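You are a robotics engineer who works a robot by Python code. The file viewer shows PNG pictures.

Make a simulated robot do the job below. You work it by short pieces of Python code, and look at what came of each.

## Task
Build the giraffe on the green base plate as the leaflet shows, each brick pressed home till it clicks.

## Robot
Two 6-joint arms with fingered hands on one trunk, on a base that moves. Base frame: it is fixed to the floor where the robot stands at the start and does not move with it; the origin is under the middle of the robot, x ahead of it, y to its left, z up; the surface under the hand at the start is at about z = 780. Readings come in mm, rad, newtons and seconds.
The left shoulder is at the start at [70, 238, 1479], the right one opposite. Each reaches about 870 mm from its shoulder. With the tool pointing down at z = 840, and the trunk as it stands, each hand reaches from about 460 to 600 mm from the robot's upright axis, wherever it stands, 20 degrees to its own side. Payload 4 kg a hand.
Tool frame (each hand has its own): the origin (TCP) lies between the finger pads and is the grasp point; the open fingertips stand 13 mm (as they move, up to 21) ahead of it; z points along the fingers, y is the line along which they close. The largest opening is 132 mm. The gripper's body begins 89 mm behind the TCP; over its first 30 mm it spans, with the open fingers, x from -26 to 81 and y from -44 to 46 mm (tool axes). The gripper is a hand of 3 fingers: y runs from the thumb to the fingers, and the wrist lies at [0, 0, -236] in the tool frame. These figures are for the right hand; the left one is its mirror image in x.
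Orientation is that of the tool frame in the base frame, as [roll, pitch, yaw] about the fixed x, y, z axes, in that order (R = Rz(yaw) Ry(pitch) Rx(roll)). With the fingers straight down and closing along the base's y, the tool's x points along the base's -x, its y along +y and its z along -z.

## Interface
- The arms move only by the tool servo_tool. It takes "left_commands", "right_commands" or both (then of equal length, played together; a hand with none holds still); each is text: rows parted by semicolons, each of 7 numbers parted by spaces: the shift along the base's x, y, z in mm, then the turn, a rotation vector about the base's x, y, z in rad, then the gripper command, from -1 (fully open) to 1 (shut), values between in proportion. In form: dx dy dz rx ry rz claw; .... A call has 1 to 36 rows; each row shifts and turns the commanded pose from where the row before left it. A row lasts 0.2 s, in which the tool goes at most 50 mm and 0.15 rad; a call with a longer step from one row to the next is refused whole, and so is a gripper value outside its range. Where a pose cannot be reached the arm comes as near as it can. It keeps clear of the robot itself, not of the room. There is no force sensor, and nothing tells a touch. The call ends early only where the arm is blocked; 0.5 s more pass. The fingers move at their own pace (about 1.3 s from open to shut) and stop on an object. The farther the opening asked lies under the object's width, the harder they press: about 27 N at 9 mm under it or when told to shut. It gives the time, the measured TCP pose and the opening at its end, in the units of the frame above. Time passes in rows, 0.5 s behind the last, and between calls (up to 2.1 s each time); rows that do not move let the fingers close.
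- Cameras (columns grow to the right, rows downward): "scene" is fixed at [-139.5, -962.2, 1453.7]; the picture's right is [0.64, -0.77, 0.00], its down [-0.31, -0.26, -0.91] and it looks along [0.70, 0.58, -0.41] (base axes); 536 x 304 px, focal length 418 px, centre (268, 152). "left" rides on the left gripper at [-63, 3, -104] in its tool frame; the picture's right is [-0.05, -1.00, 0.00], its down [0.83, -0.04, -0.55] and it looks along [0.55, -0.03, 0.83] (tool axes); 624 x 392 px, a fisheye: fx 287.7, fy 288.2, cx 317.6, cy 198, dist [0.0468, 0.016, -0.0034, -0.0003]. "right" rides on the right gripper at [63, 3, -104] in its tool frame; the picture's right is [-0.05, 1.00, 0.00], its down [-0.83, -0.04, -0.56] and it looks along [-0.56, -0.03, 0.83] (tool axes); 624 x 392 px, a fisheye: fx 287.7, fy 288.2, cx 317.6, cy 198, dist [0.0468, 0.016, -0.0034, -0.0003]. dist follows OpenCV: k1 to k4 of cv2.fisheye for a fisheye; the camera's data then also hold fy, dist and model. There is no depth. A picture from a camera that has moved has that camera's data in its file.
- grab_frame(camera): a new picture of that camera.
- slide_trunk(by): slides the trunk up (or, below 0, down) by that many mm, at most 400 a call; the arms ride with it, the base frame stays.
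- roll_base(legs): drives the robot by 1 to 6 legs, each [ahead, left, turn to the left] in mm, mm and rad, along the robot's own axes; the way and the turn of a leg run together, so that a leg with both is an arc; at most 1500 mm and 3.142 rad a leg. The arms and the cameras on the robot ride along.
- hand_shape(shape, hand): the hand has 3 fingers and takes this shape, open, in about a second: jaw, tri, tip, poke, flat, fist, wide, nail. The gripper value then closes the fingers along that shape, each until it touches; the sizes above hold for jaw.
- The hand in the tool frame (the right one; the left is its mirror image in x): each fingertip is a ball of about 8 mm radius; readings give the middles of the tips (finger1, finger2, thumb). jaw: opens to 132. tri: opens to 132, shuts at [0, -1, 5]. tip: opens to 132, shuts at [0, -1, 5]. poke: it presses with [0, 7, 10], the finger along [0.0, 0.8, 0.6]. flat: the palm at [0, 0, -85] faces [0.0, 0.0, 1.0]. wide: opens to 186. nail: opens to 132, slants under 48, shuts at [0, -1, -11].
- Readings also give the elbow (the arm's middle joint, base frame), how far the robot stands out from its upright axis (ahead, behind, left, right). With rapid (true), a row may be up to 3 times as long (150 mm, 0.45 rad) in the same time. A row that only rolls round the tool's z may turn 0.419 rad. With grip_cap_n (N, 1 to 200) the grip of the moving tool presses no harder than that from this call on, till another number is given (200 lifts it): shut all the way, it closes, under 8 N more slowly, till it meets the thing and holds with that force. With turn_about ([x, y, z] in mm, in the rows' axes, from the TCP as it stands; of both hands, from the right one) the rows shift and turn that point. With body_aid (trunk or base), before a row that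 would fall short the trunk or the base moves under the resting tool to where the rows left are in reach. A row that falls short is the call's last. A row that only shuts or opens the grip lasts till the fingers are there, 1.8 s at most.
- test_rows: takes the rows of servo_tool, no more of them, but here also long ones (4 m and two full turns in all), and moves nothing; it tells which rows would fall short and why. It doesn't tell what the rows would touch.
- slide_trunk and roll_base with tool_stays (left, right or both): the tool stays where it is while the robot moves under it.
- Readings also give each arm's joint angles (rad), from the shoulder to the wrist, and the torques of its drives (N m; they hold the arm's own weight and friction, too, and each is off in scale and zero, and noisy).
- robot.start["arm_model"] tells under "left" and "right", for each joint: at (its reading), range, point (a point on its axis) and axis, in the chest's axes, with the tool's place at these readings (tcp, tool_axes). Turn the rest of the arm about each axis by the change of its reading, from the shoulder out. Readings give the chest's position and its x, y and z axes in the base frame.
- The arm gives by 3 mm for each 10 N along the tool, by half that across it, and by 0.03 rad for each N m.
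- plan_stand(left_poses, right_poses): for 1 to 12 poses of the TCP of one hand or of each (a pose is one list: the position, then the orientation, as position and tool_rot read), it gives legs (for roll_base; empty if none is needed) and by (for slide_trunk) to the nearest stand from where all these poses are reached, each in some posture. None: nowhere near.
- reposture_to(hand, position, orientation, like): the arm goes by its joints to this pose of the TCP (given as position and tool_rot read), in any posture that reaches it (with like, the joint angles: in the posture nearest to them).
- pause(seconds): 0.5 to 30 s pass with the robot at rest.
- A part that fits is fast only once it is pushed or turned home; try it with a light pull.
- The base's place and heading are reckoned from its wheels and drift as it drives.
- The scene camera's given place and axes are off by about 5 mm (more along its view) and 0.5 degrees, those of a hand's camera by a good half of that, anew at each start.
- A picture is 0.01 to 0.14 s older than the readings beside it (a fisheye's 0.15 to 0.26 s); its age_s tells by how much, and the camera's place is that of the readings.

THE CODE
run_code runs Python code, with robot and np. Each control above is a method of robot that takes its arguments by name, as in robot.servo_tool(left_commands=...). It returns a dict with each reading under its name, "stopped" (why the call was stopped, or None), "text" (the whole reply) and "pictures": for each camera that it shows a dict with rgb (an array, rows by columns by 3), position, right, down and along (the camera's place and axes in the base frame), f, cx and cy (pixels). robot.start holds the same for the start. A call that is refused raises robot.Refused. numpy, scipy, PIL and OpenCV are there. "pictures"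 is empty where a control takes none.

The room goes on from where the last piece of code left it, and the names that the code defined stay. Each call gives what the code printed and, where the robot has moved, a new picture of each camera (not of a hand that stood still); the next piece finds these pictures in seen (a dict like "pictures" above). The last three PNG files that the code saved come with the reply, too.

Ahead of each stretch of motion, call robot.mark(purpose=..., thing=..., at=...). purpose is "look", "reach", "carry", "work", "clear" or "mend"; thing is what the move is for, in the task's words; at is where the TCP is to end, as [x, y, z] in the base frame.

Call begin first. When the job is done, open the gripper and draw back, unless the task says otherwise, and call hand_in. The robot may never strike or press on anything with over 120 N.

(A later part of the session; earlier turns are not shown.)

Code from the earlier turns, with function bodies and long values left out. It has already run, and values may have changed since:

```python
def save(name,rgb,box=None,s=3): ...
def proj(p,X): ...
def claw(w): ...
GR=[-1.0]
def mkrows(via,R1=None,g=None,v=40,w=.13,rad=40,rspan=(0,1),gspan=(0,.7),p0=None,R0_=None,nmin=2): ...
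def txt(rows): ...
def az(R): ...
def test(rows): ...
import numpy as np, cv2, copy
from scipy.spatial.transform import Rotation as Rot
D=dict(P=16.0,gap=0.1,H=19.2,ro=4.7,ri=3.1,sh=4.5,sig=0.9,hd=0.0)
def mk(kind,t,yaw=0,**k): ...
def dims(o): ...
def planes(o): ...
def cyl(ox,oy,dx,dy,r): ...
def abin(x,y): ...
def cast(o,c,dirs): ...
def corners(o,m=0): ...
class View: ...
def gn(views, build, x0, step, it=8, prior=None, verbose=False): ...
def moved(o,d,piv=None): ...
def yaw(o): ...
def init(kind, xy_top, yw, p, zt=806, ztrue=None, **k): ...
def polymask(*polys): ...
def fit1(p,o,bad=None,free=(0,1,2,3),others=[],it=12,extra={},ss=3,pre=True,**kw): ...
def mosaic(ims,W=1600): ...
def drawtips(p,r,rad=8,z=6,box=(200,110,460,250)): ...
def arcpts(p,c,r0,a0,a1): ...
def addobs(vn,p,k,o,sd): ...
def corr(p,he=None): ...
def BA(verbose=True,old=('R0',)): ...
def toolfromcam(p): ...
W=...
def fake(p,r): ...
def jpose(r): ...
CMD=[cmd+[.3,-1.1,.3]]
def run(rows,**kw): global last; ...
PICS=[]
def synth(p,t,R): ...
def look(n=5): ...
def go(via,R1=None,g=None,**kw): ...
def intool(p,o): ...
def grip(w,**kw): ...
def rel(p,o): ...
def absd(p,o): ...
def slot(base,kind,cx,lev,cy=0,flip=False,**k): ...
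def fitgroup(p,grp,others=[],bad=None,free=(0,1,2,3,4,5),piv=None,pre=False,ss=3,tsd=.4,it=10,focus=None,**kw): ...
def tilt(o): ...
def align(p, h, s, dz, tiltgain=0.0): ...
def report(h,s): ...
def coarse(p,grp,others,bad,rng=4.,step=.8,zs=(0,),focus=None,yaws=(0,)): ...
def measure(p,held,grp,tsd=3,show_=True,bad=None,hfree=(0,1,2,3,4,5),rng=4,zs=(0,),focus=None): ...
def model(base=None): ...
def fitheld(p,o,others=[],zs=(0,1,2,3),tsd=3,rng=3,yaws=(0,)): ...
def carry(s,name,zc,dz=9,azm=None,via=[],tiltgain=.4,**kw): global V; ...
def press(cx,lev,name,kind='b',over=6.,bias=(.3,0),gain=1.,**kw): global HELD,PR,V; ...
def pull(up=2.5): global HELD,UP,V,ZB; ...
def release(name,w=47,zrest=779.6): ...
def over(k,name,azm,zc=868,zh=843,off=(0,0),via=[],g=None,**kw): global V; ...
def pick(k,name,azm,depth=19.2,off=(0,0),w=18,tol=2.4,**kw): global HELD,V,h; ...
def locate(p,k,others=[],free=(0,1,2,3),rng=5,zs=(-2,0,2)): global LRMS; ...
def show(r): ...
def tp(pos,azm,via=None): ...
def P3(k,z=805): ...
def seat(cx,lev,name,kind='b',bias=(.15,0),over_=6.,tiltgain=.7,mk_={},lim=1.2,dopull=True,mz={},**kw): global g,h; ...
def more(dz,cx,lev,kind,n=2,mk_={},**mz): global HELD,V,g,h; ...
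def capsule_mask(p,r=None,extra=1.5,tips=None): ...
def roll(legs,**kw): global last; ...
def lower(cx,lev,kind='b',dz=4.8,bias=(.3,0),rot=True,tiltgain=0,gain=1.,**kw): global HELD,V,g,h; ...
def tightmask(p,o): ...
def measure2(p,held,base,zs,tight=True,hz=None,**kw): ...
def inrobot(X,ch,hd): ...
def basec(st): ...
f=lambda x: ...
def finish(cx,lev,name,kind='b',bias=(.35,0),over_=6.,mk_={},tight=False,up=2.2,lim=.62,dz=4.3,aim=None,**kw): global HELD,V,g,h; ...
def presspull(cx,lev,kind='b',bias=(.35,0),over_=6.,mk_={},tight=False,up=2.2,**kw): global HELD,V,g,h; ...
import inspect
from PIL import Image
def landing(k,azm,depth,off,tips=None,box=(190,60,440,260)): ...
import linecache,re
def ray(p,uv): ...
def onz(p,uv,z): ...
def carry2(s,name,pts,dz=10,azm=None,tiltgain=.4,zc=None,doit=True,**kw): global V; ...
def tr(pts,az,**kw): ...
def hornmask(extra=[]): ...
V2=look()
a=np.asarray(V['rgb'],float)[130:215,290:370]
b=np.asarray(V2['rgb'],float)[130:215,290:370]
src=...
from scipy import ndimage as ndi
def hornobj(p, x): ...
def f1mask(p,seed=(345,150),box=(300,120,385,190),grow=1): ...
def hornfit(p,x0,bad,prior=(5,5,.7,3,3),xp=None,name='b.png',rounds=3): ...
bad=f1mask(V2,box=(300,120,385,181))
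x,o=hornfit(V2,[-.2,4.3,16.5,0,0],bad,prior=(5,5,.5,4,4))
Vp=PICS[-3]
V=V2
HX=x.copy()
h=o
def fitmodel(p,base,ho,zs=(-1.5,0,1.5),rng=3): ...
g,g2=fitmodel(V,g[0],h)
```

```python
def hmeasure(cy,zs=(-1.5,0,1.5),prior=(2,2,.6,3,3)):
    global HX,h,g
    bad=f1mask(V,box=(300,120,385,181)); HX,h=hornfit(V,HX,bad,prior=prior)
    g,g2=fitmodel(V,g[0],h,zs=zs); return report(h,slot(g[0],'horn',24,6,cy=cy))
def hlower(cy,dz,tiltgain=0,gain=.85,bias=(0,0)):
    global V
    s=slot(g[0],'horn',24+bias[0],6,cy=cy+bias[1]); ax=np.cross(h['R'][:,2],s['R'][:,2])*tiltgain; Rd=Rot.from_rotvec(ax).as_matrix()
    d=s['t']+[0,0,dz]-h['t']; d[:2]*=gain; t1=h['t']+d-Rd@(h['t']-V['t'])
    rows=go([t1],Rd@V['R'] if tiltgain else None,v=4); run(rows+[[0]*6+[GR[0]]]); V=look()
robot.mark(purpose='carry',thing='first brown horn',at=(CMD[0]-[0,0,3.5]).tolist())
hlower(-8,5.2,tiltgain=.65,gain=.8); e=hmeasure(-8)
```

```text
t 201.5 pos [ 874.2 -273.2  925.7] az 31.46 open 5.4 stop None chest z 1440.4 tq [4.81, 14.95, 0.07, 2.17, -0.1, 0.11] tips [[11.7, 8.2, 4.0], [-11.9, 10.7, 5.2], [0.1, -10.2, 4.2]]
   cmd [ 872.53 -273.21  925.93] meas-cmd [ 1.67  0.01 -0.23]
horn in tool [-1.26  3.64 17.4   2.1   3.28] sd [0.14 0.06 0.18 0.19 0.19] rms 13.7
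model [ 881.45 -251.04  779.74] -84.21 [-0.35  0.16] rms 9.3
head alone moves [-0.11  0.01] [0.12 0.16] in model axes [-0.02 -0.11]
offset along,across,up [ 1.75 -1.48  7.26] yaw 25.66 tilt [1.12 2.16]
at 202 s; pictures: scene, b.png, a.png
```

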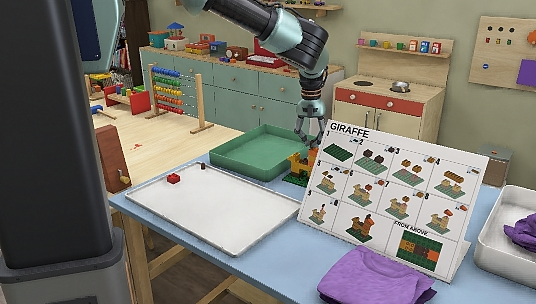

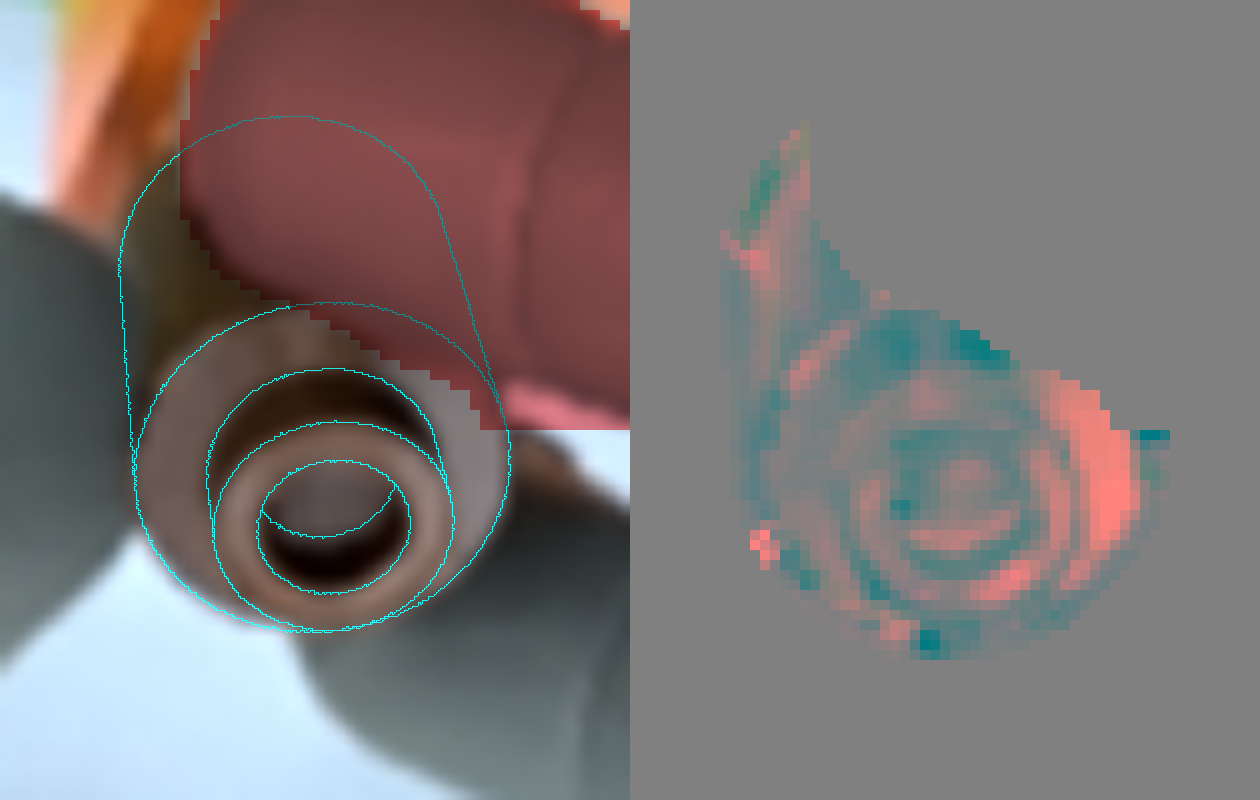

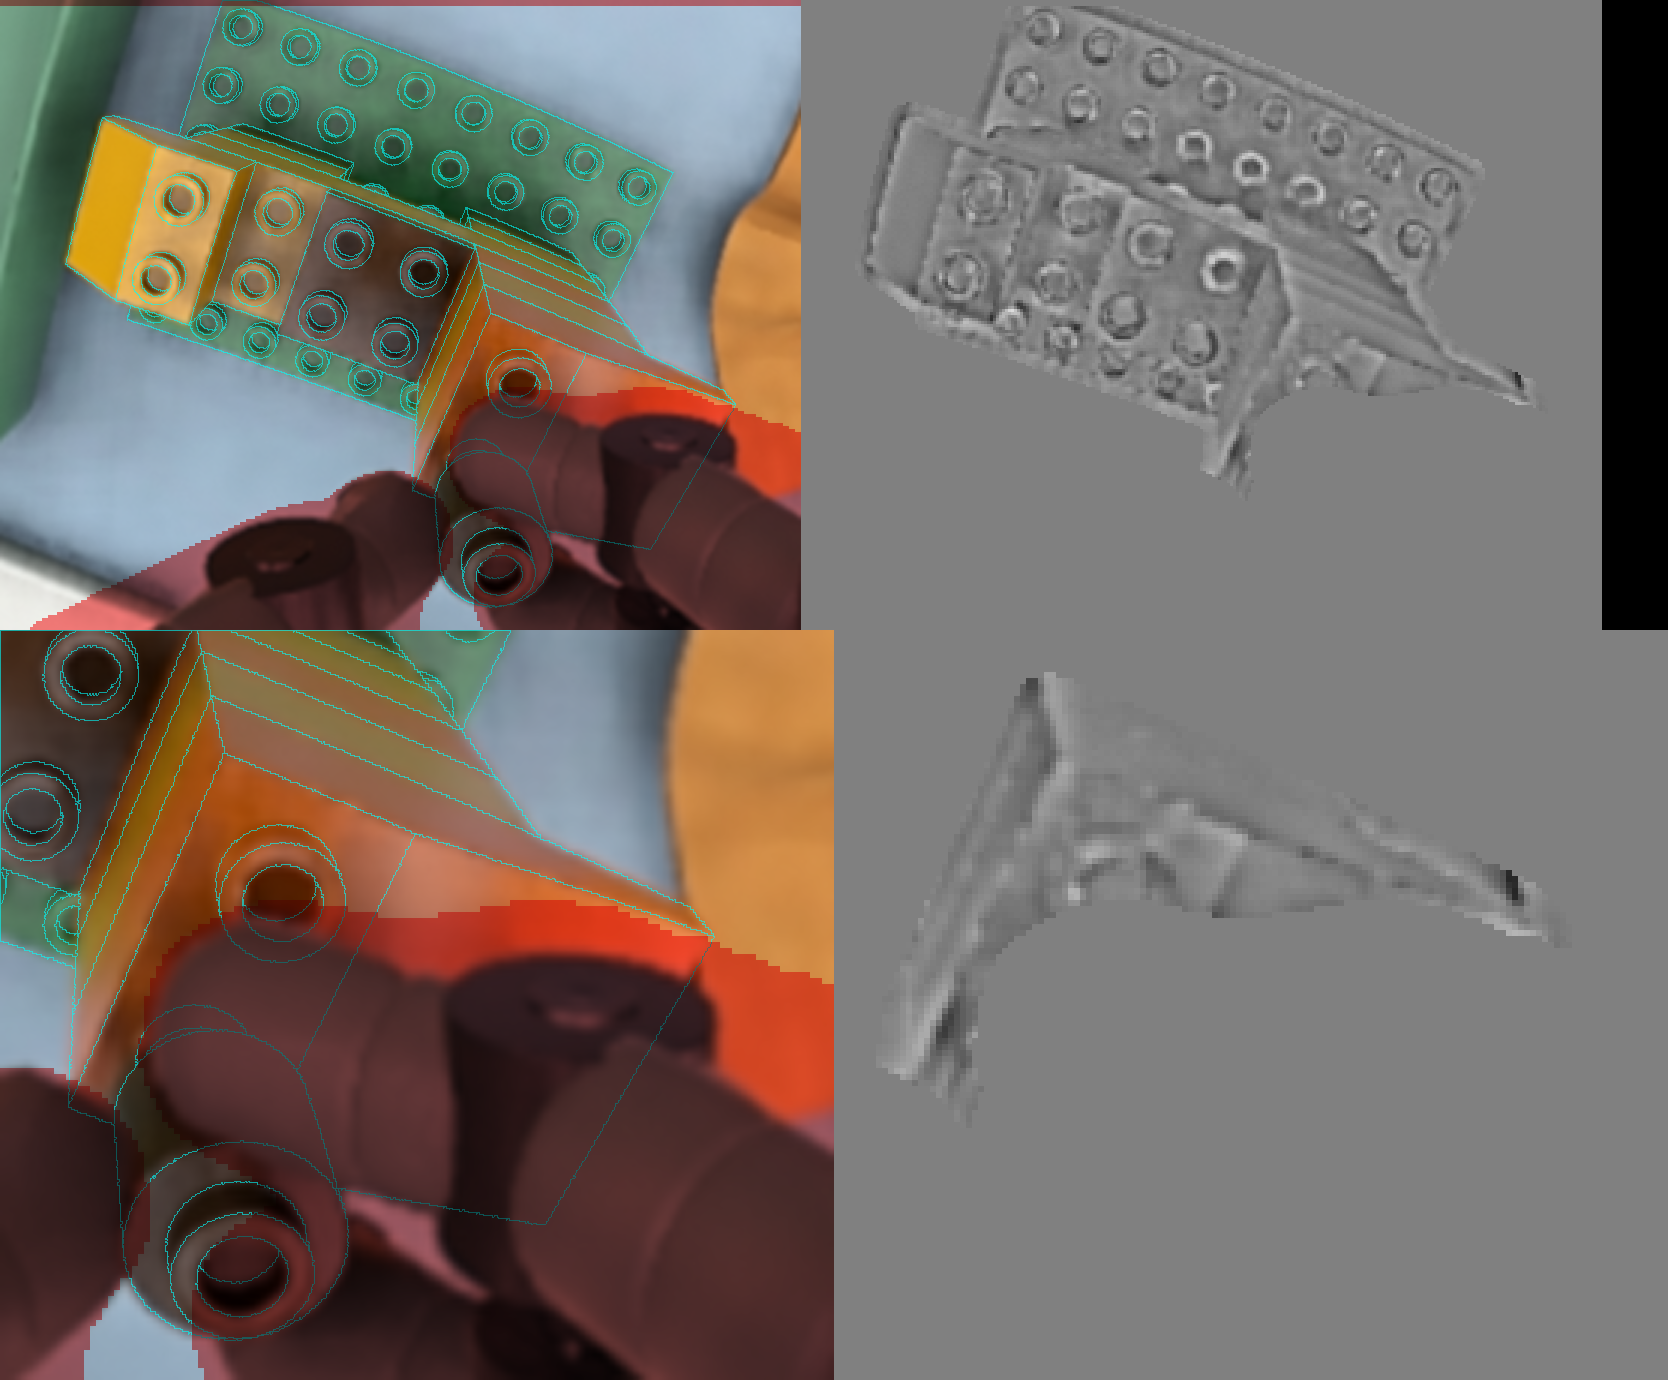

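```python
Vold=V; V=look(); print(np.abs(np.asarray(V['rgb'],float)-np.asarray(Vold['rgb'],float)).mean()); e=hmeasure(-8)
r=robot.grab_frame(camera='right'); print(r['text'][:300]); print({k:v for k,v in r['pictures']['right'].items() if k!='rgb'})
```

```text
2.776552414051629
horn in tool [-1.49  3.63 17.59  2.38  3.3 ] sd [0.14 0.06 0.17 0.19 0.18] rms 13.5
model [ 881.57 -251.09  779.78] -84.19 [-0.44  0.2 ] rms 9.1
head alone moves [-0.05 -0.01] [0.13 0.17] in model axes [ 0.01 -0.05]
offset along,across,up [ 1.9  -1.62  7.01] yaw 25.64 tilt [1.07 2.51]
taken
{'position': array([ 925.5, -241. , 1030.3]), 'right': array([ 0.48, -0.88,  0.03]), 'down': array([-0.75, -0.39,  0.54]), 'along': array([-0.46, -0.28, -0.84]), 'f': 287.7, 'cx': 317.6, 'cy': 198.0, 'fy': 288.2, 'dist': array([ 0.05,  0.02, -0.  , -0.  ]), 'model': 'fisheye', 'age_s': 0.179}
at 202 s; pictures: b.png, a.png
```

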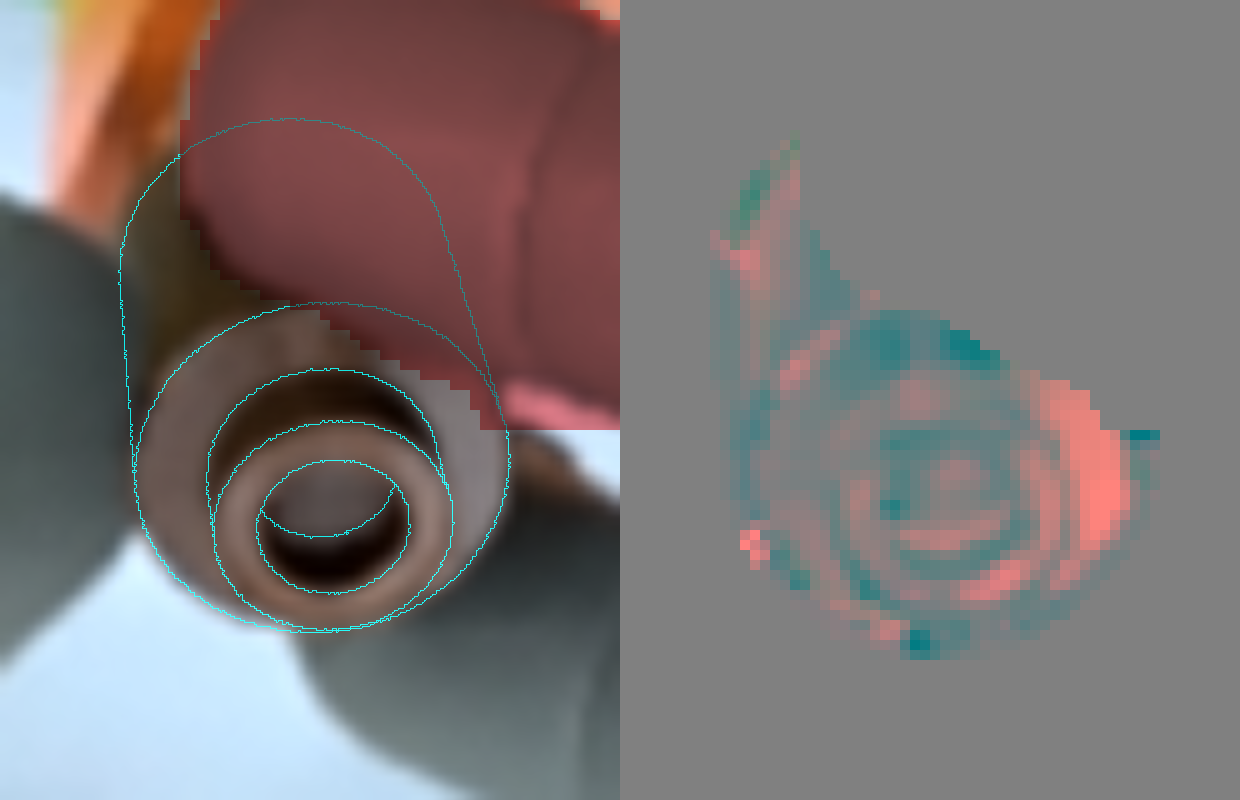

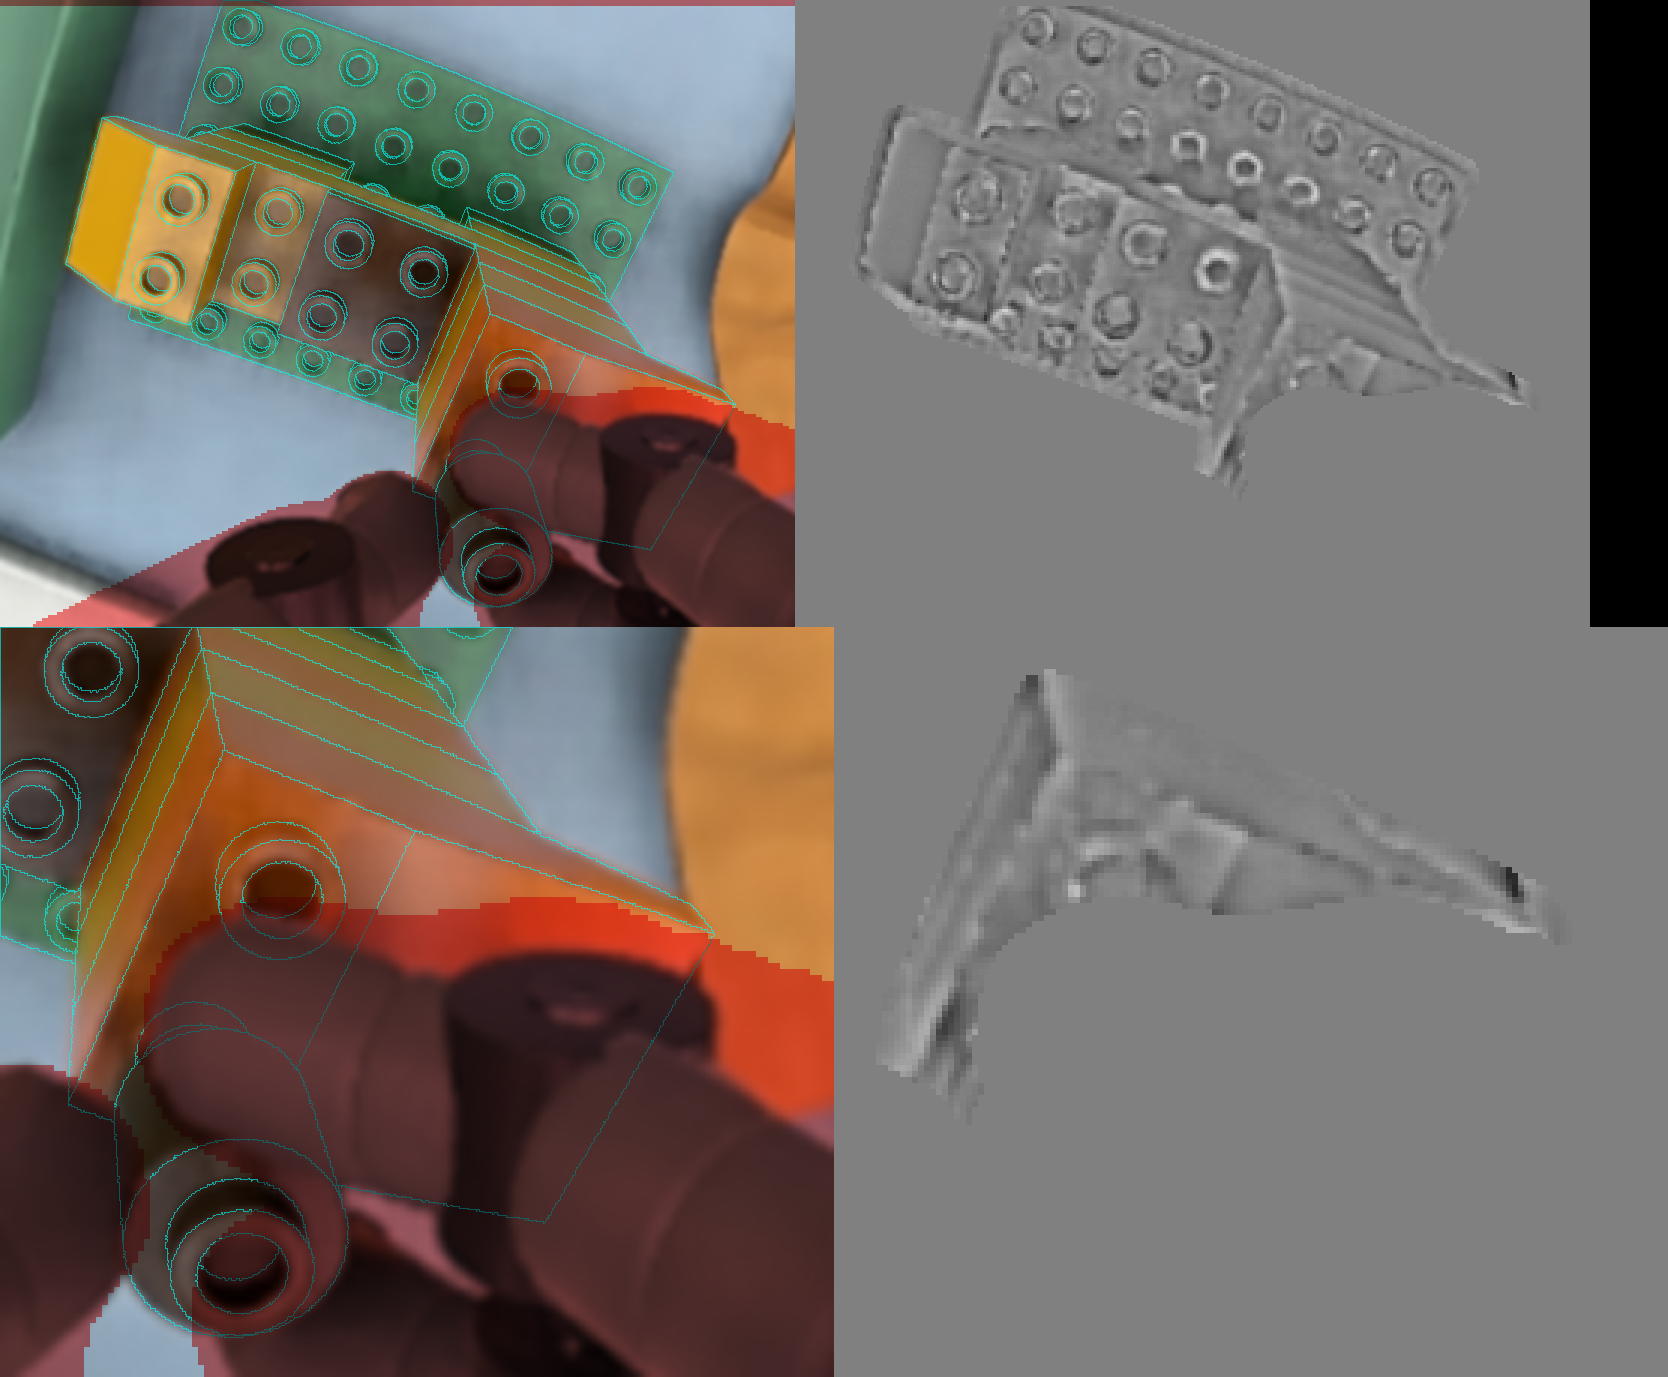

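```python
HX0=np.array([-1.0,3.65,17.0,1.9,3.3]); HX=HX0.copy(); h=hornobj(V,HX); report(h,slot(g[0],'horn',24,6,cy=-8))
def hmeasure(cy,zs=(-1.5,0,1.5),prior=(2,2,.12,1,1)):
    global HX,h,g
    bad=f1mask(V,box=(300,120,385,181)); HX,h=hornfit(V,HX,bad,prior=prior)
    g,g2=fitmodel(V,g[0],h,zs=zs); return report(h,slot(g[0],'horn',24,6,cy=cy))
hlower(-8,5.2,gain=.8); e=hmeasure(-8)
```

```text
offset along,across,up [ 1.7  -1.18  7.61] yaw 25.64 tilt [1.28 2.08]
t 202.2 pos [ 874.  -271.6  923.1] az 31.23 open 5.4 stop None chest z 1440.4 tq [5.33, 14.87, 0.14, 2.14, -0.11, -0.05] tips [[11.7, 8.2, 4.0], [-11.9, 10.7, 5.2], [0.1, -10.2, 4.2]]
   cmd [ 873.38 -271.78  923.52] meas-cmd [ 0.62  0.18 -0.42]
horn in tool [-0.88  3.55 16.98  1.76  3.5 ] sd [0.1  0.06 0.1  0.18 0.18] rms 15.5
model [ 880.49 -250.55  780.08] -84.48 [ 0.15 -0.06] rms 9.2
head alone moves [-0.12 -0.13] [0.18 0.21] in model axes [ 0.12 -0.13]
offset along,across,up [ 0.15 -0.28  4.97] yaw 25.66 tilt [1.34 1.55]
at 202 s; pictures: scene, right, b.png, a.png
```

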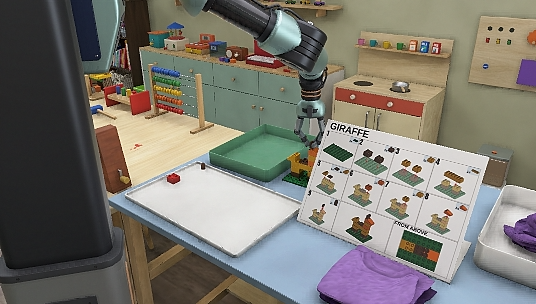

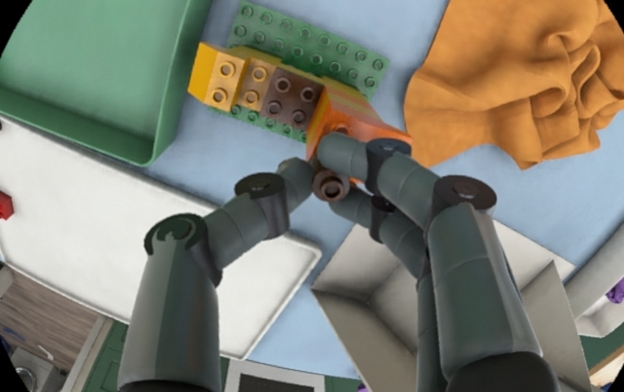

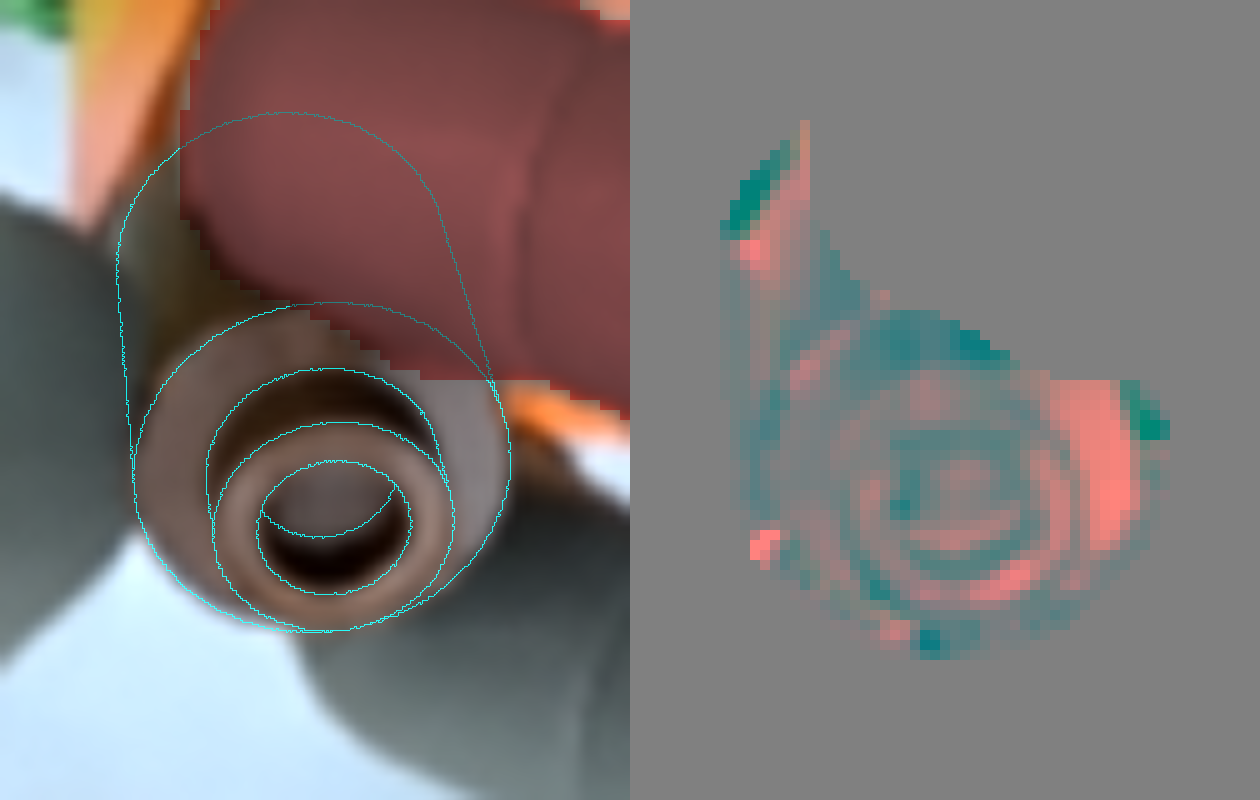

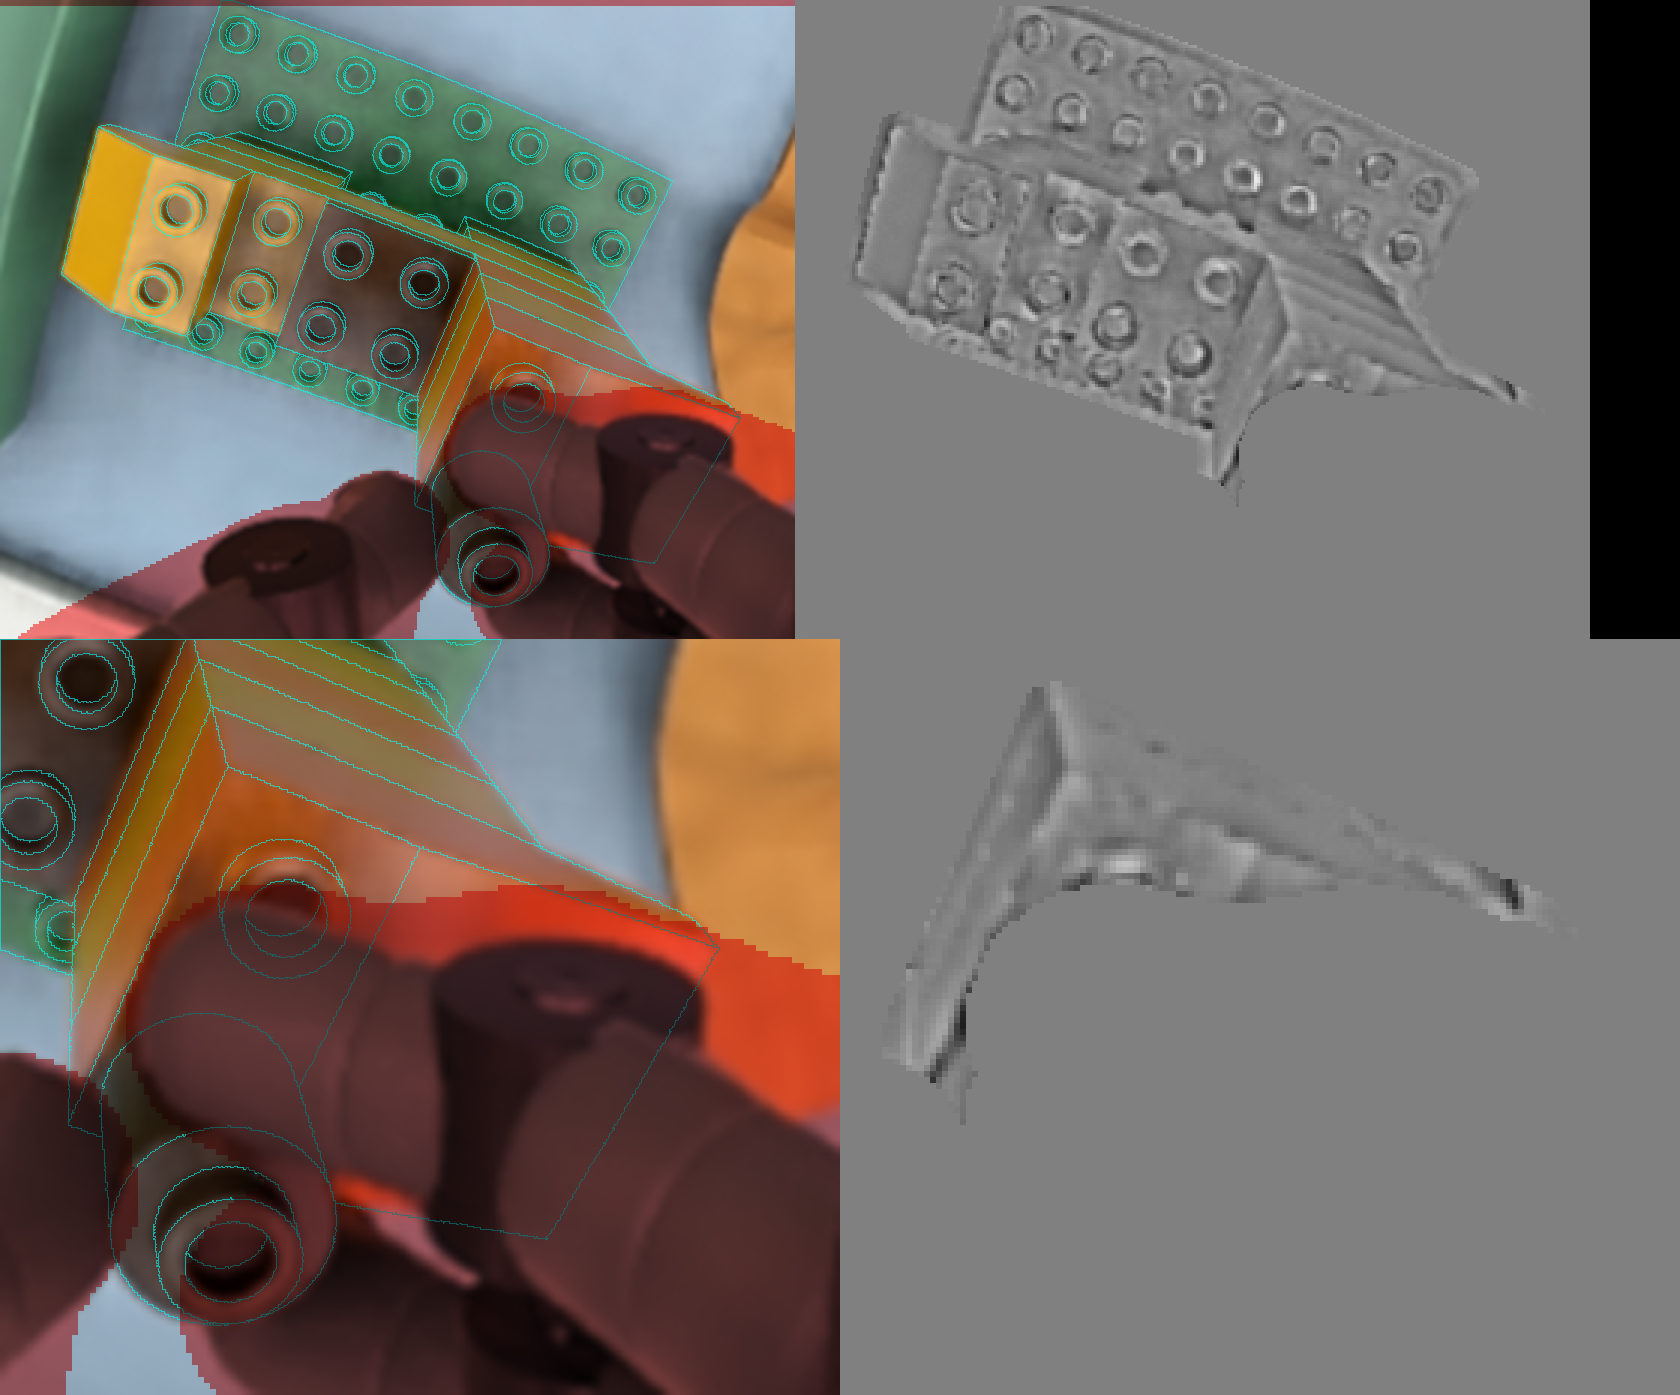

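```python
robot.mark(purpose='work',thing='first brown horn',at=(CMD[0]-[0,0,5]).tolist())
c=GR[0]; run([[0,0,-1,0,0,0,c]]+[[0,0,-7.2/4,0,0,0,c]]*4+[[0]*6+[c]]); V=look(); e=hmeasure(-8,zs=(-5,-3.5,-2,0),prior=(2,2,1,2,2))
```

```text
t 203.5 pos [ 873.9 -270.5  920.9] az 31.51 open 5.9 stop None chest z 1442.3 tq [2.33, 9.95, 0.12, 0.25, -0.15, -0.06] tips [[11.7, 8.2, 4.0], [-11.6, 11.0, 3.2], [0.5, -9.7, 3.3]]
   cmd [ 873.38 -271.78  915.32] meas-cmd [0.52 1.28 5.58]
horn in tool [ 0.21  4.05 14.25  2.14  0.4 ] sd [0.14 0.05 0.19 0.16 0.16] rms 13.7
model [ 880.09 -252.22  774.82] -84.35 [0.16 0.05] rms 9.0
head alone moves [-0.21 -0.27] [0.3  0.38] in model axes [ 0.25 -0.24]
offset along,across,up [-1.23  1.41  4.77] yaw 25.74 tilt [-1.86  0.24]
at 204 s; pictures: scene, b.png, a.png
```

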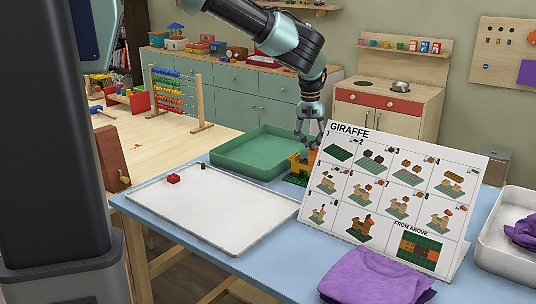

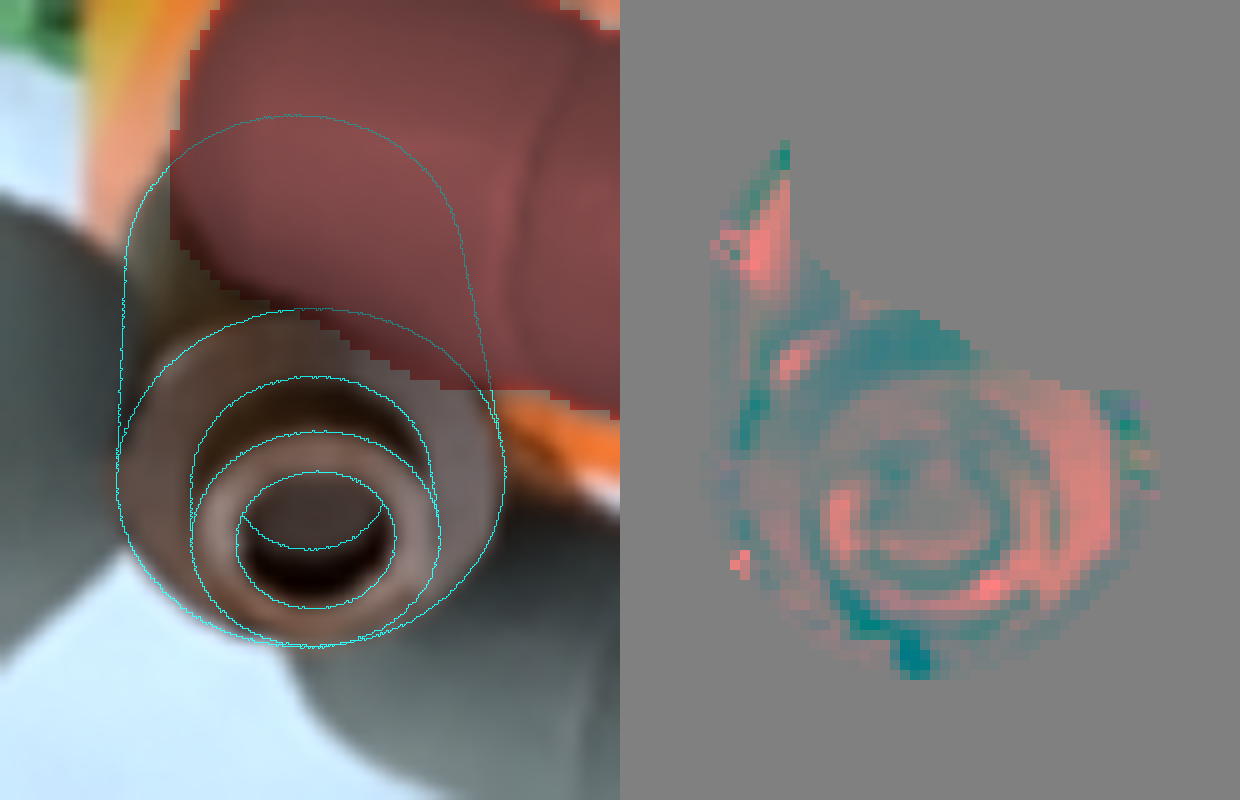

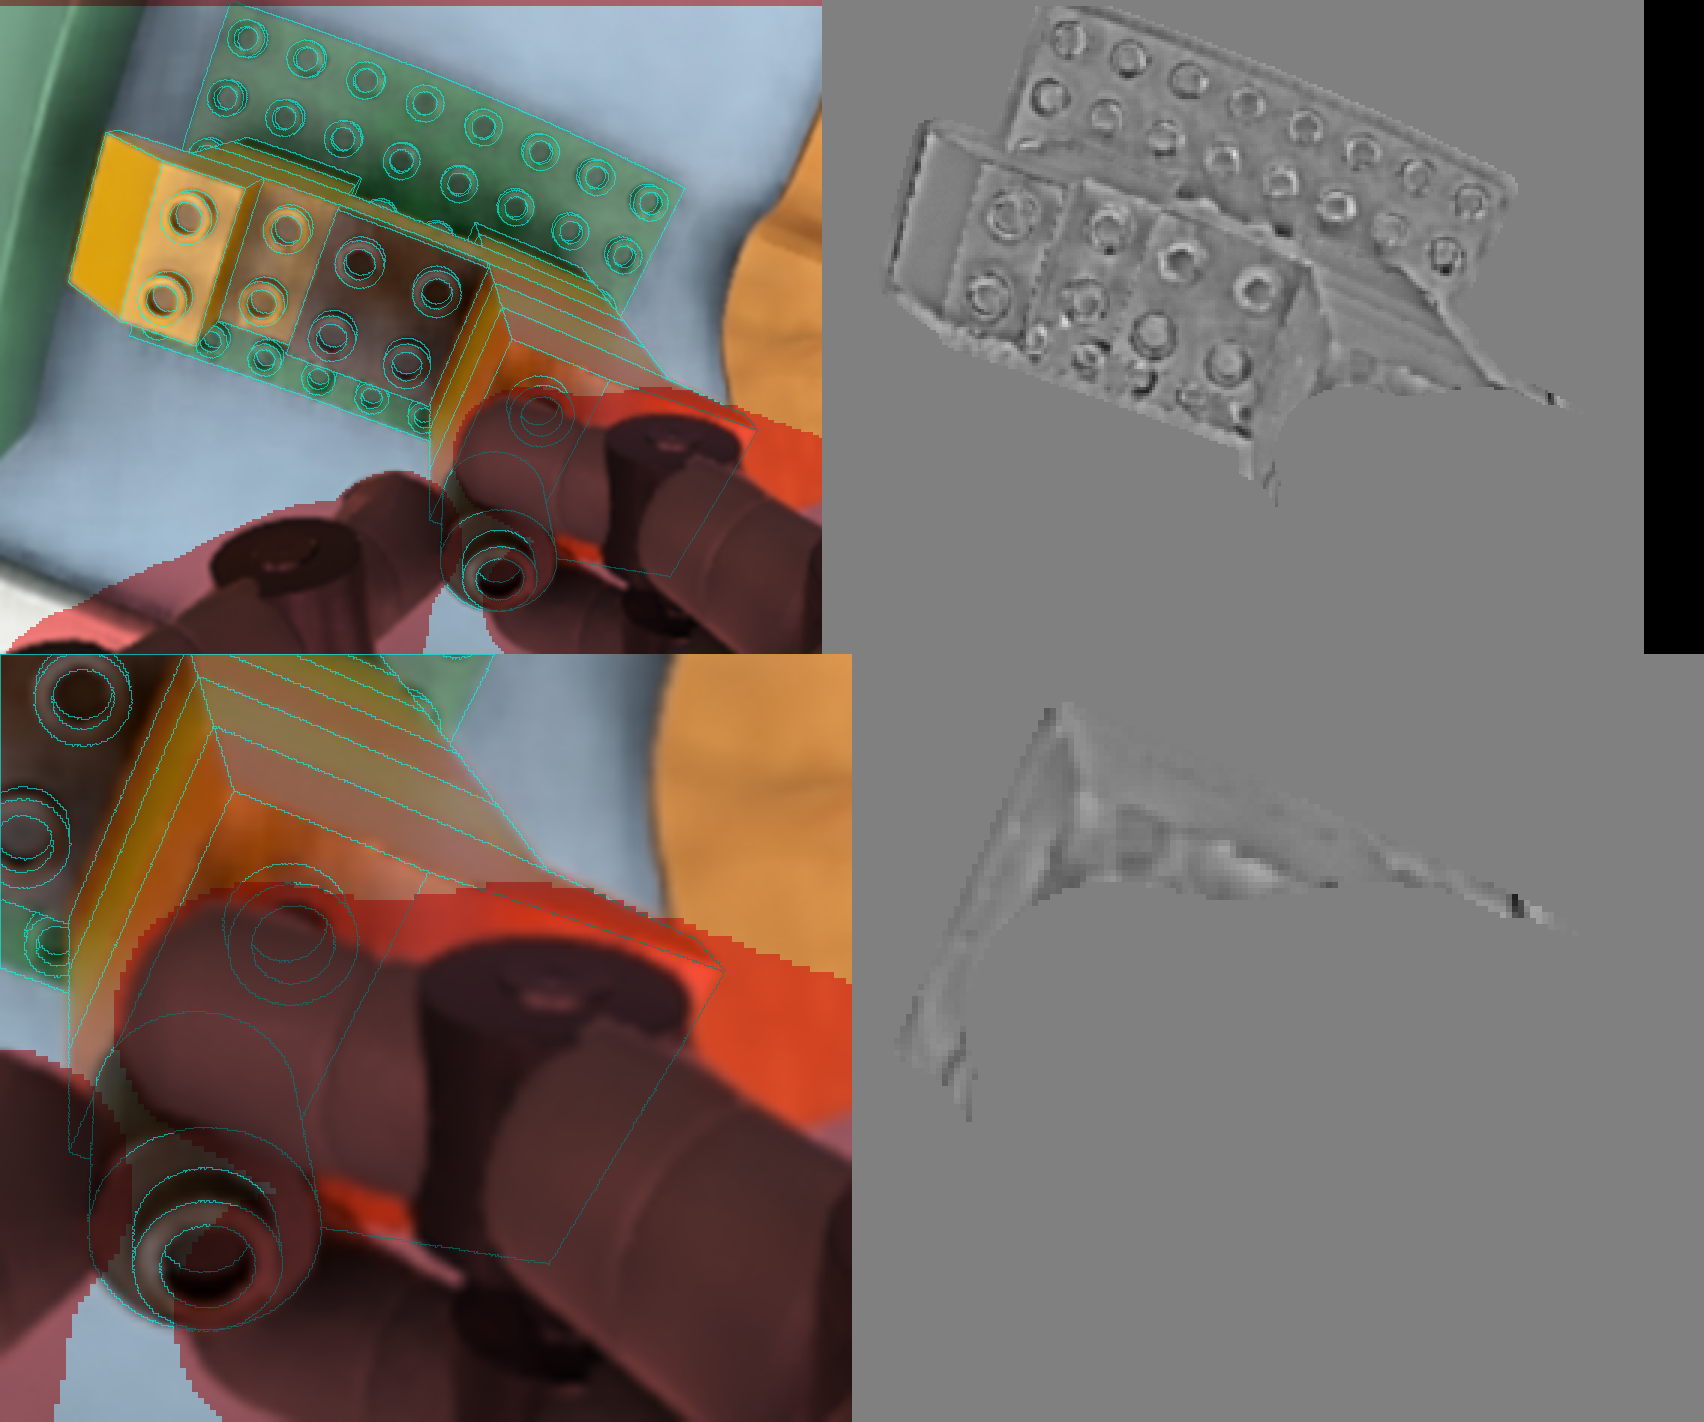

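```python
Vload=V=look(8); HX=np.array([-.4,4,15.5,2,.5])
for z in (14.2,15.2,16.2):
    HX[2]=z; HX,h=hornfit(V,HX,f1mask(V,box=(300,120,385,181)),prior=(2,2,.02,3,3)); 
    if z<15: g,g2=fitmodel(V,g[0],h,zs=(0,))
    report(h,slot(g[0],'horn',24,6,cy=-8))
a=np.asarray(PICS[-3]['rgb'],float)[130:215,290:370]; b=np.asarray(V['rgb'],float)[130:215,290:370]
Image.fromarray(np.uint8(np.clip(np.hstack([cv2.resize(x,None,fx=9,fy=9,interpolation=cv2.INTER_CUBIC) for x in (a*1.6,b*1.6)]),0,255))).save('d.png')
```

```text
horn in tool [ 0.27  4.1  14.2   2.08  0.29] sd [0.06 0.04 0.02 0.17 0.14] rms 14.0
model [ 880.07 -252.27  774.82] -84.32 [0.18 0.09] rms 9.1
head alone moves [-0.25 -0.29] [0.3  0.37] in model axes [ 0.27 -0.28]
offset along,across,up [-1.19  1.44  4.81] yaw 25.71 tilt [-1.91  0.12]
horn in tool [-0.52  3.89 15.2   2.52  0.81] sd [0.06 0.05 0.02 0.17 0.15] rms 14.1
offset along,across,up [-1.01  0.67  3.79] yaw 25.71 tilt [-1.63  0.74]
horn in tool [-1.42  3.68 16.2   3.23  1.38] sd [0.06 0.05 0.02 0.18 0.16] rms 14.2
offset along,across,up [-0.78 -0.2   2.76] yaw 25.71 tilt [-1.42  1.63]
at 204 s; pictures: a.png, b.png, d.png
```

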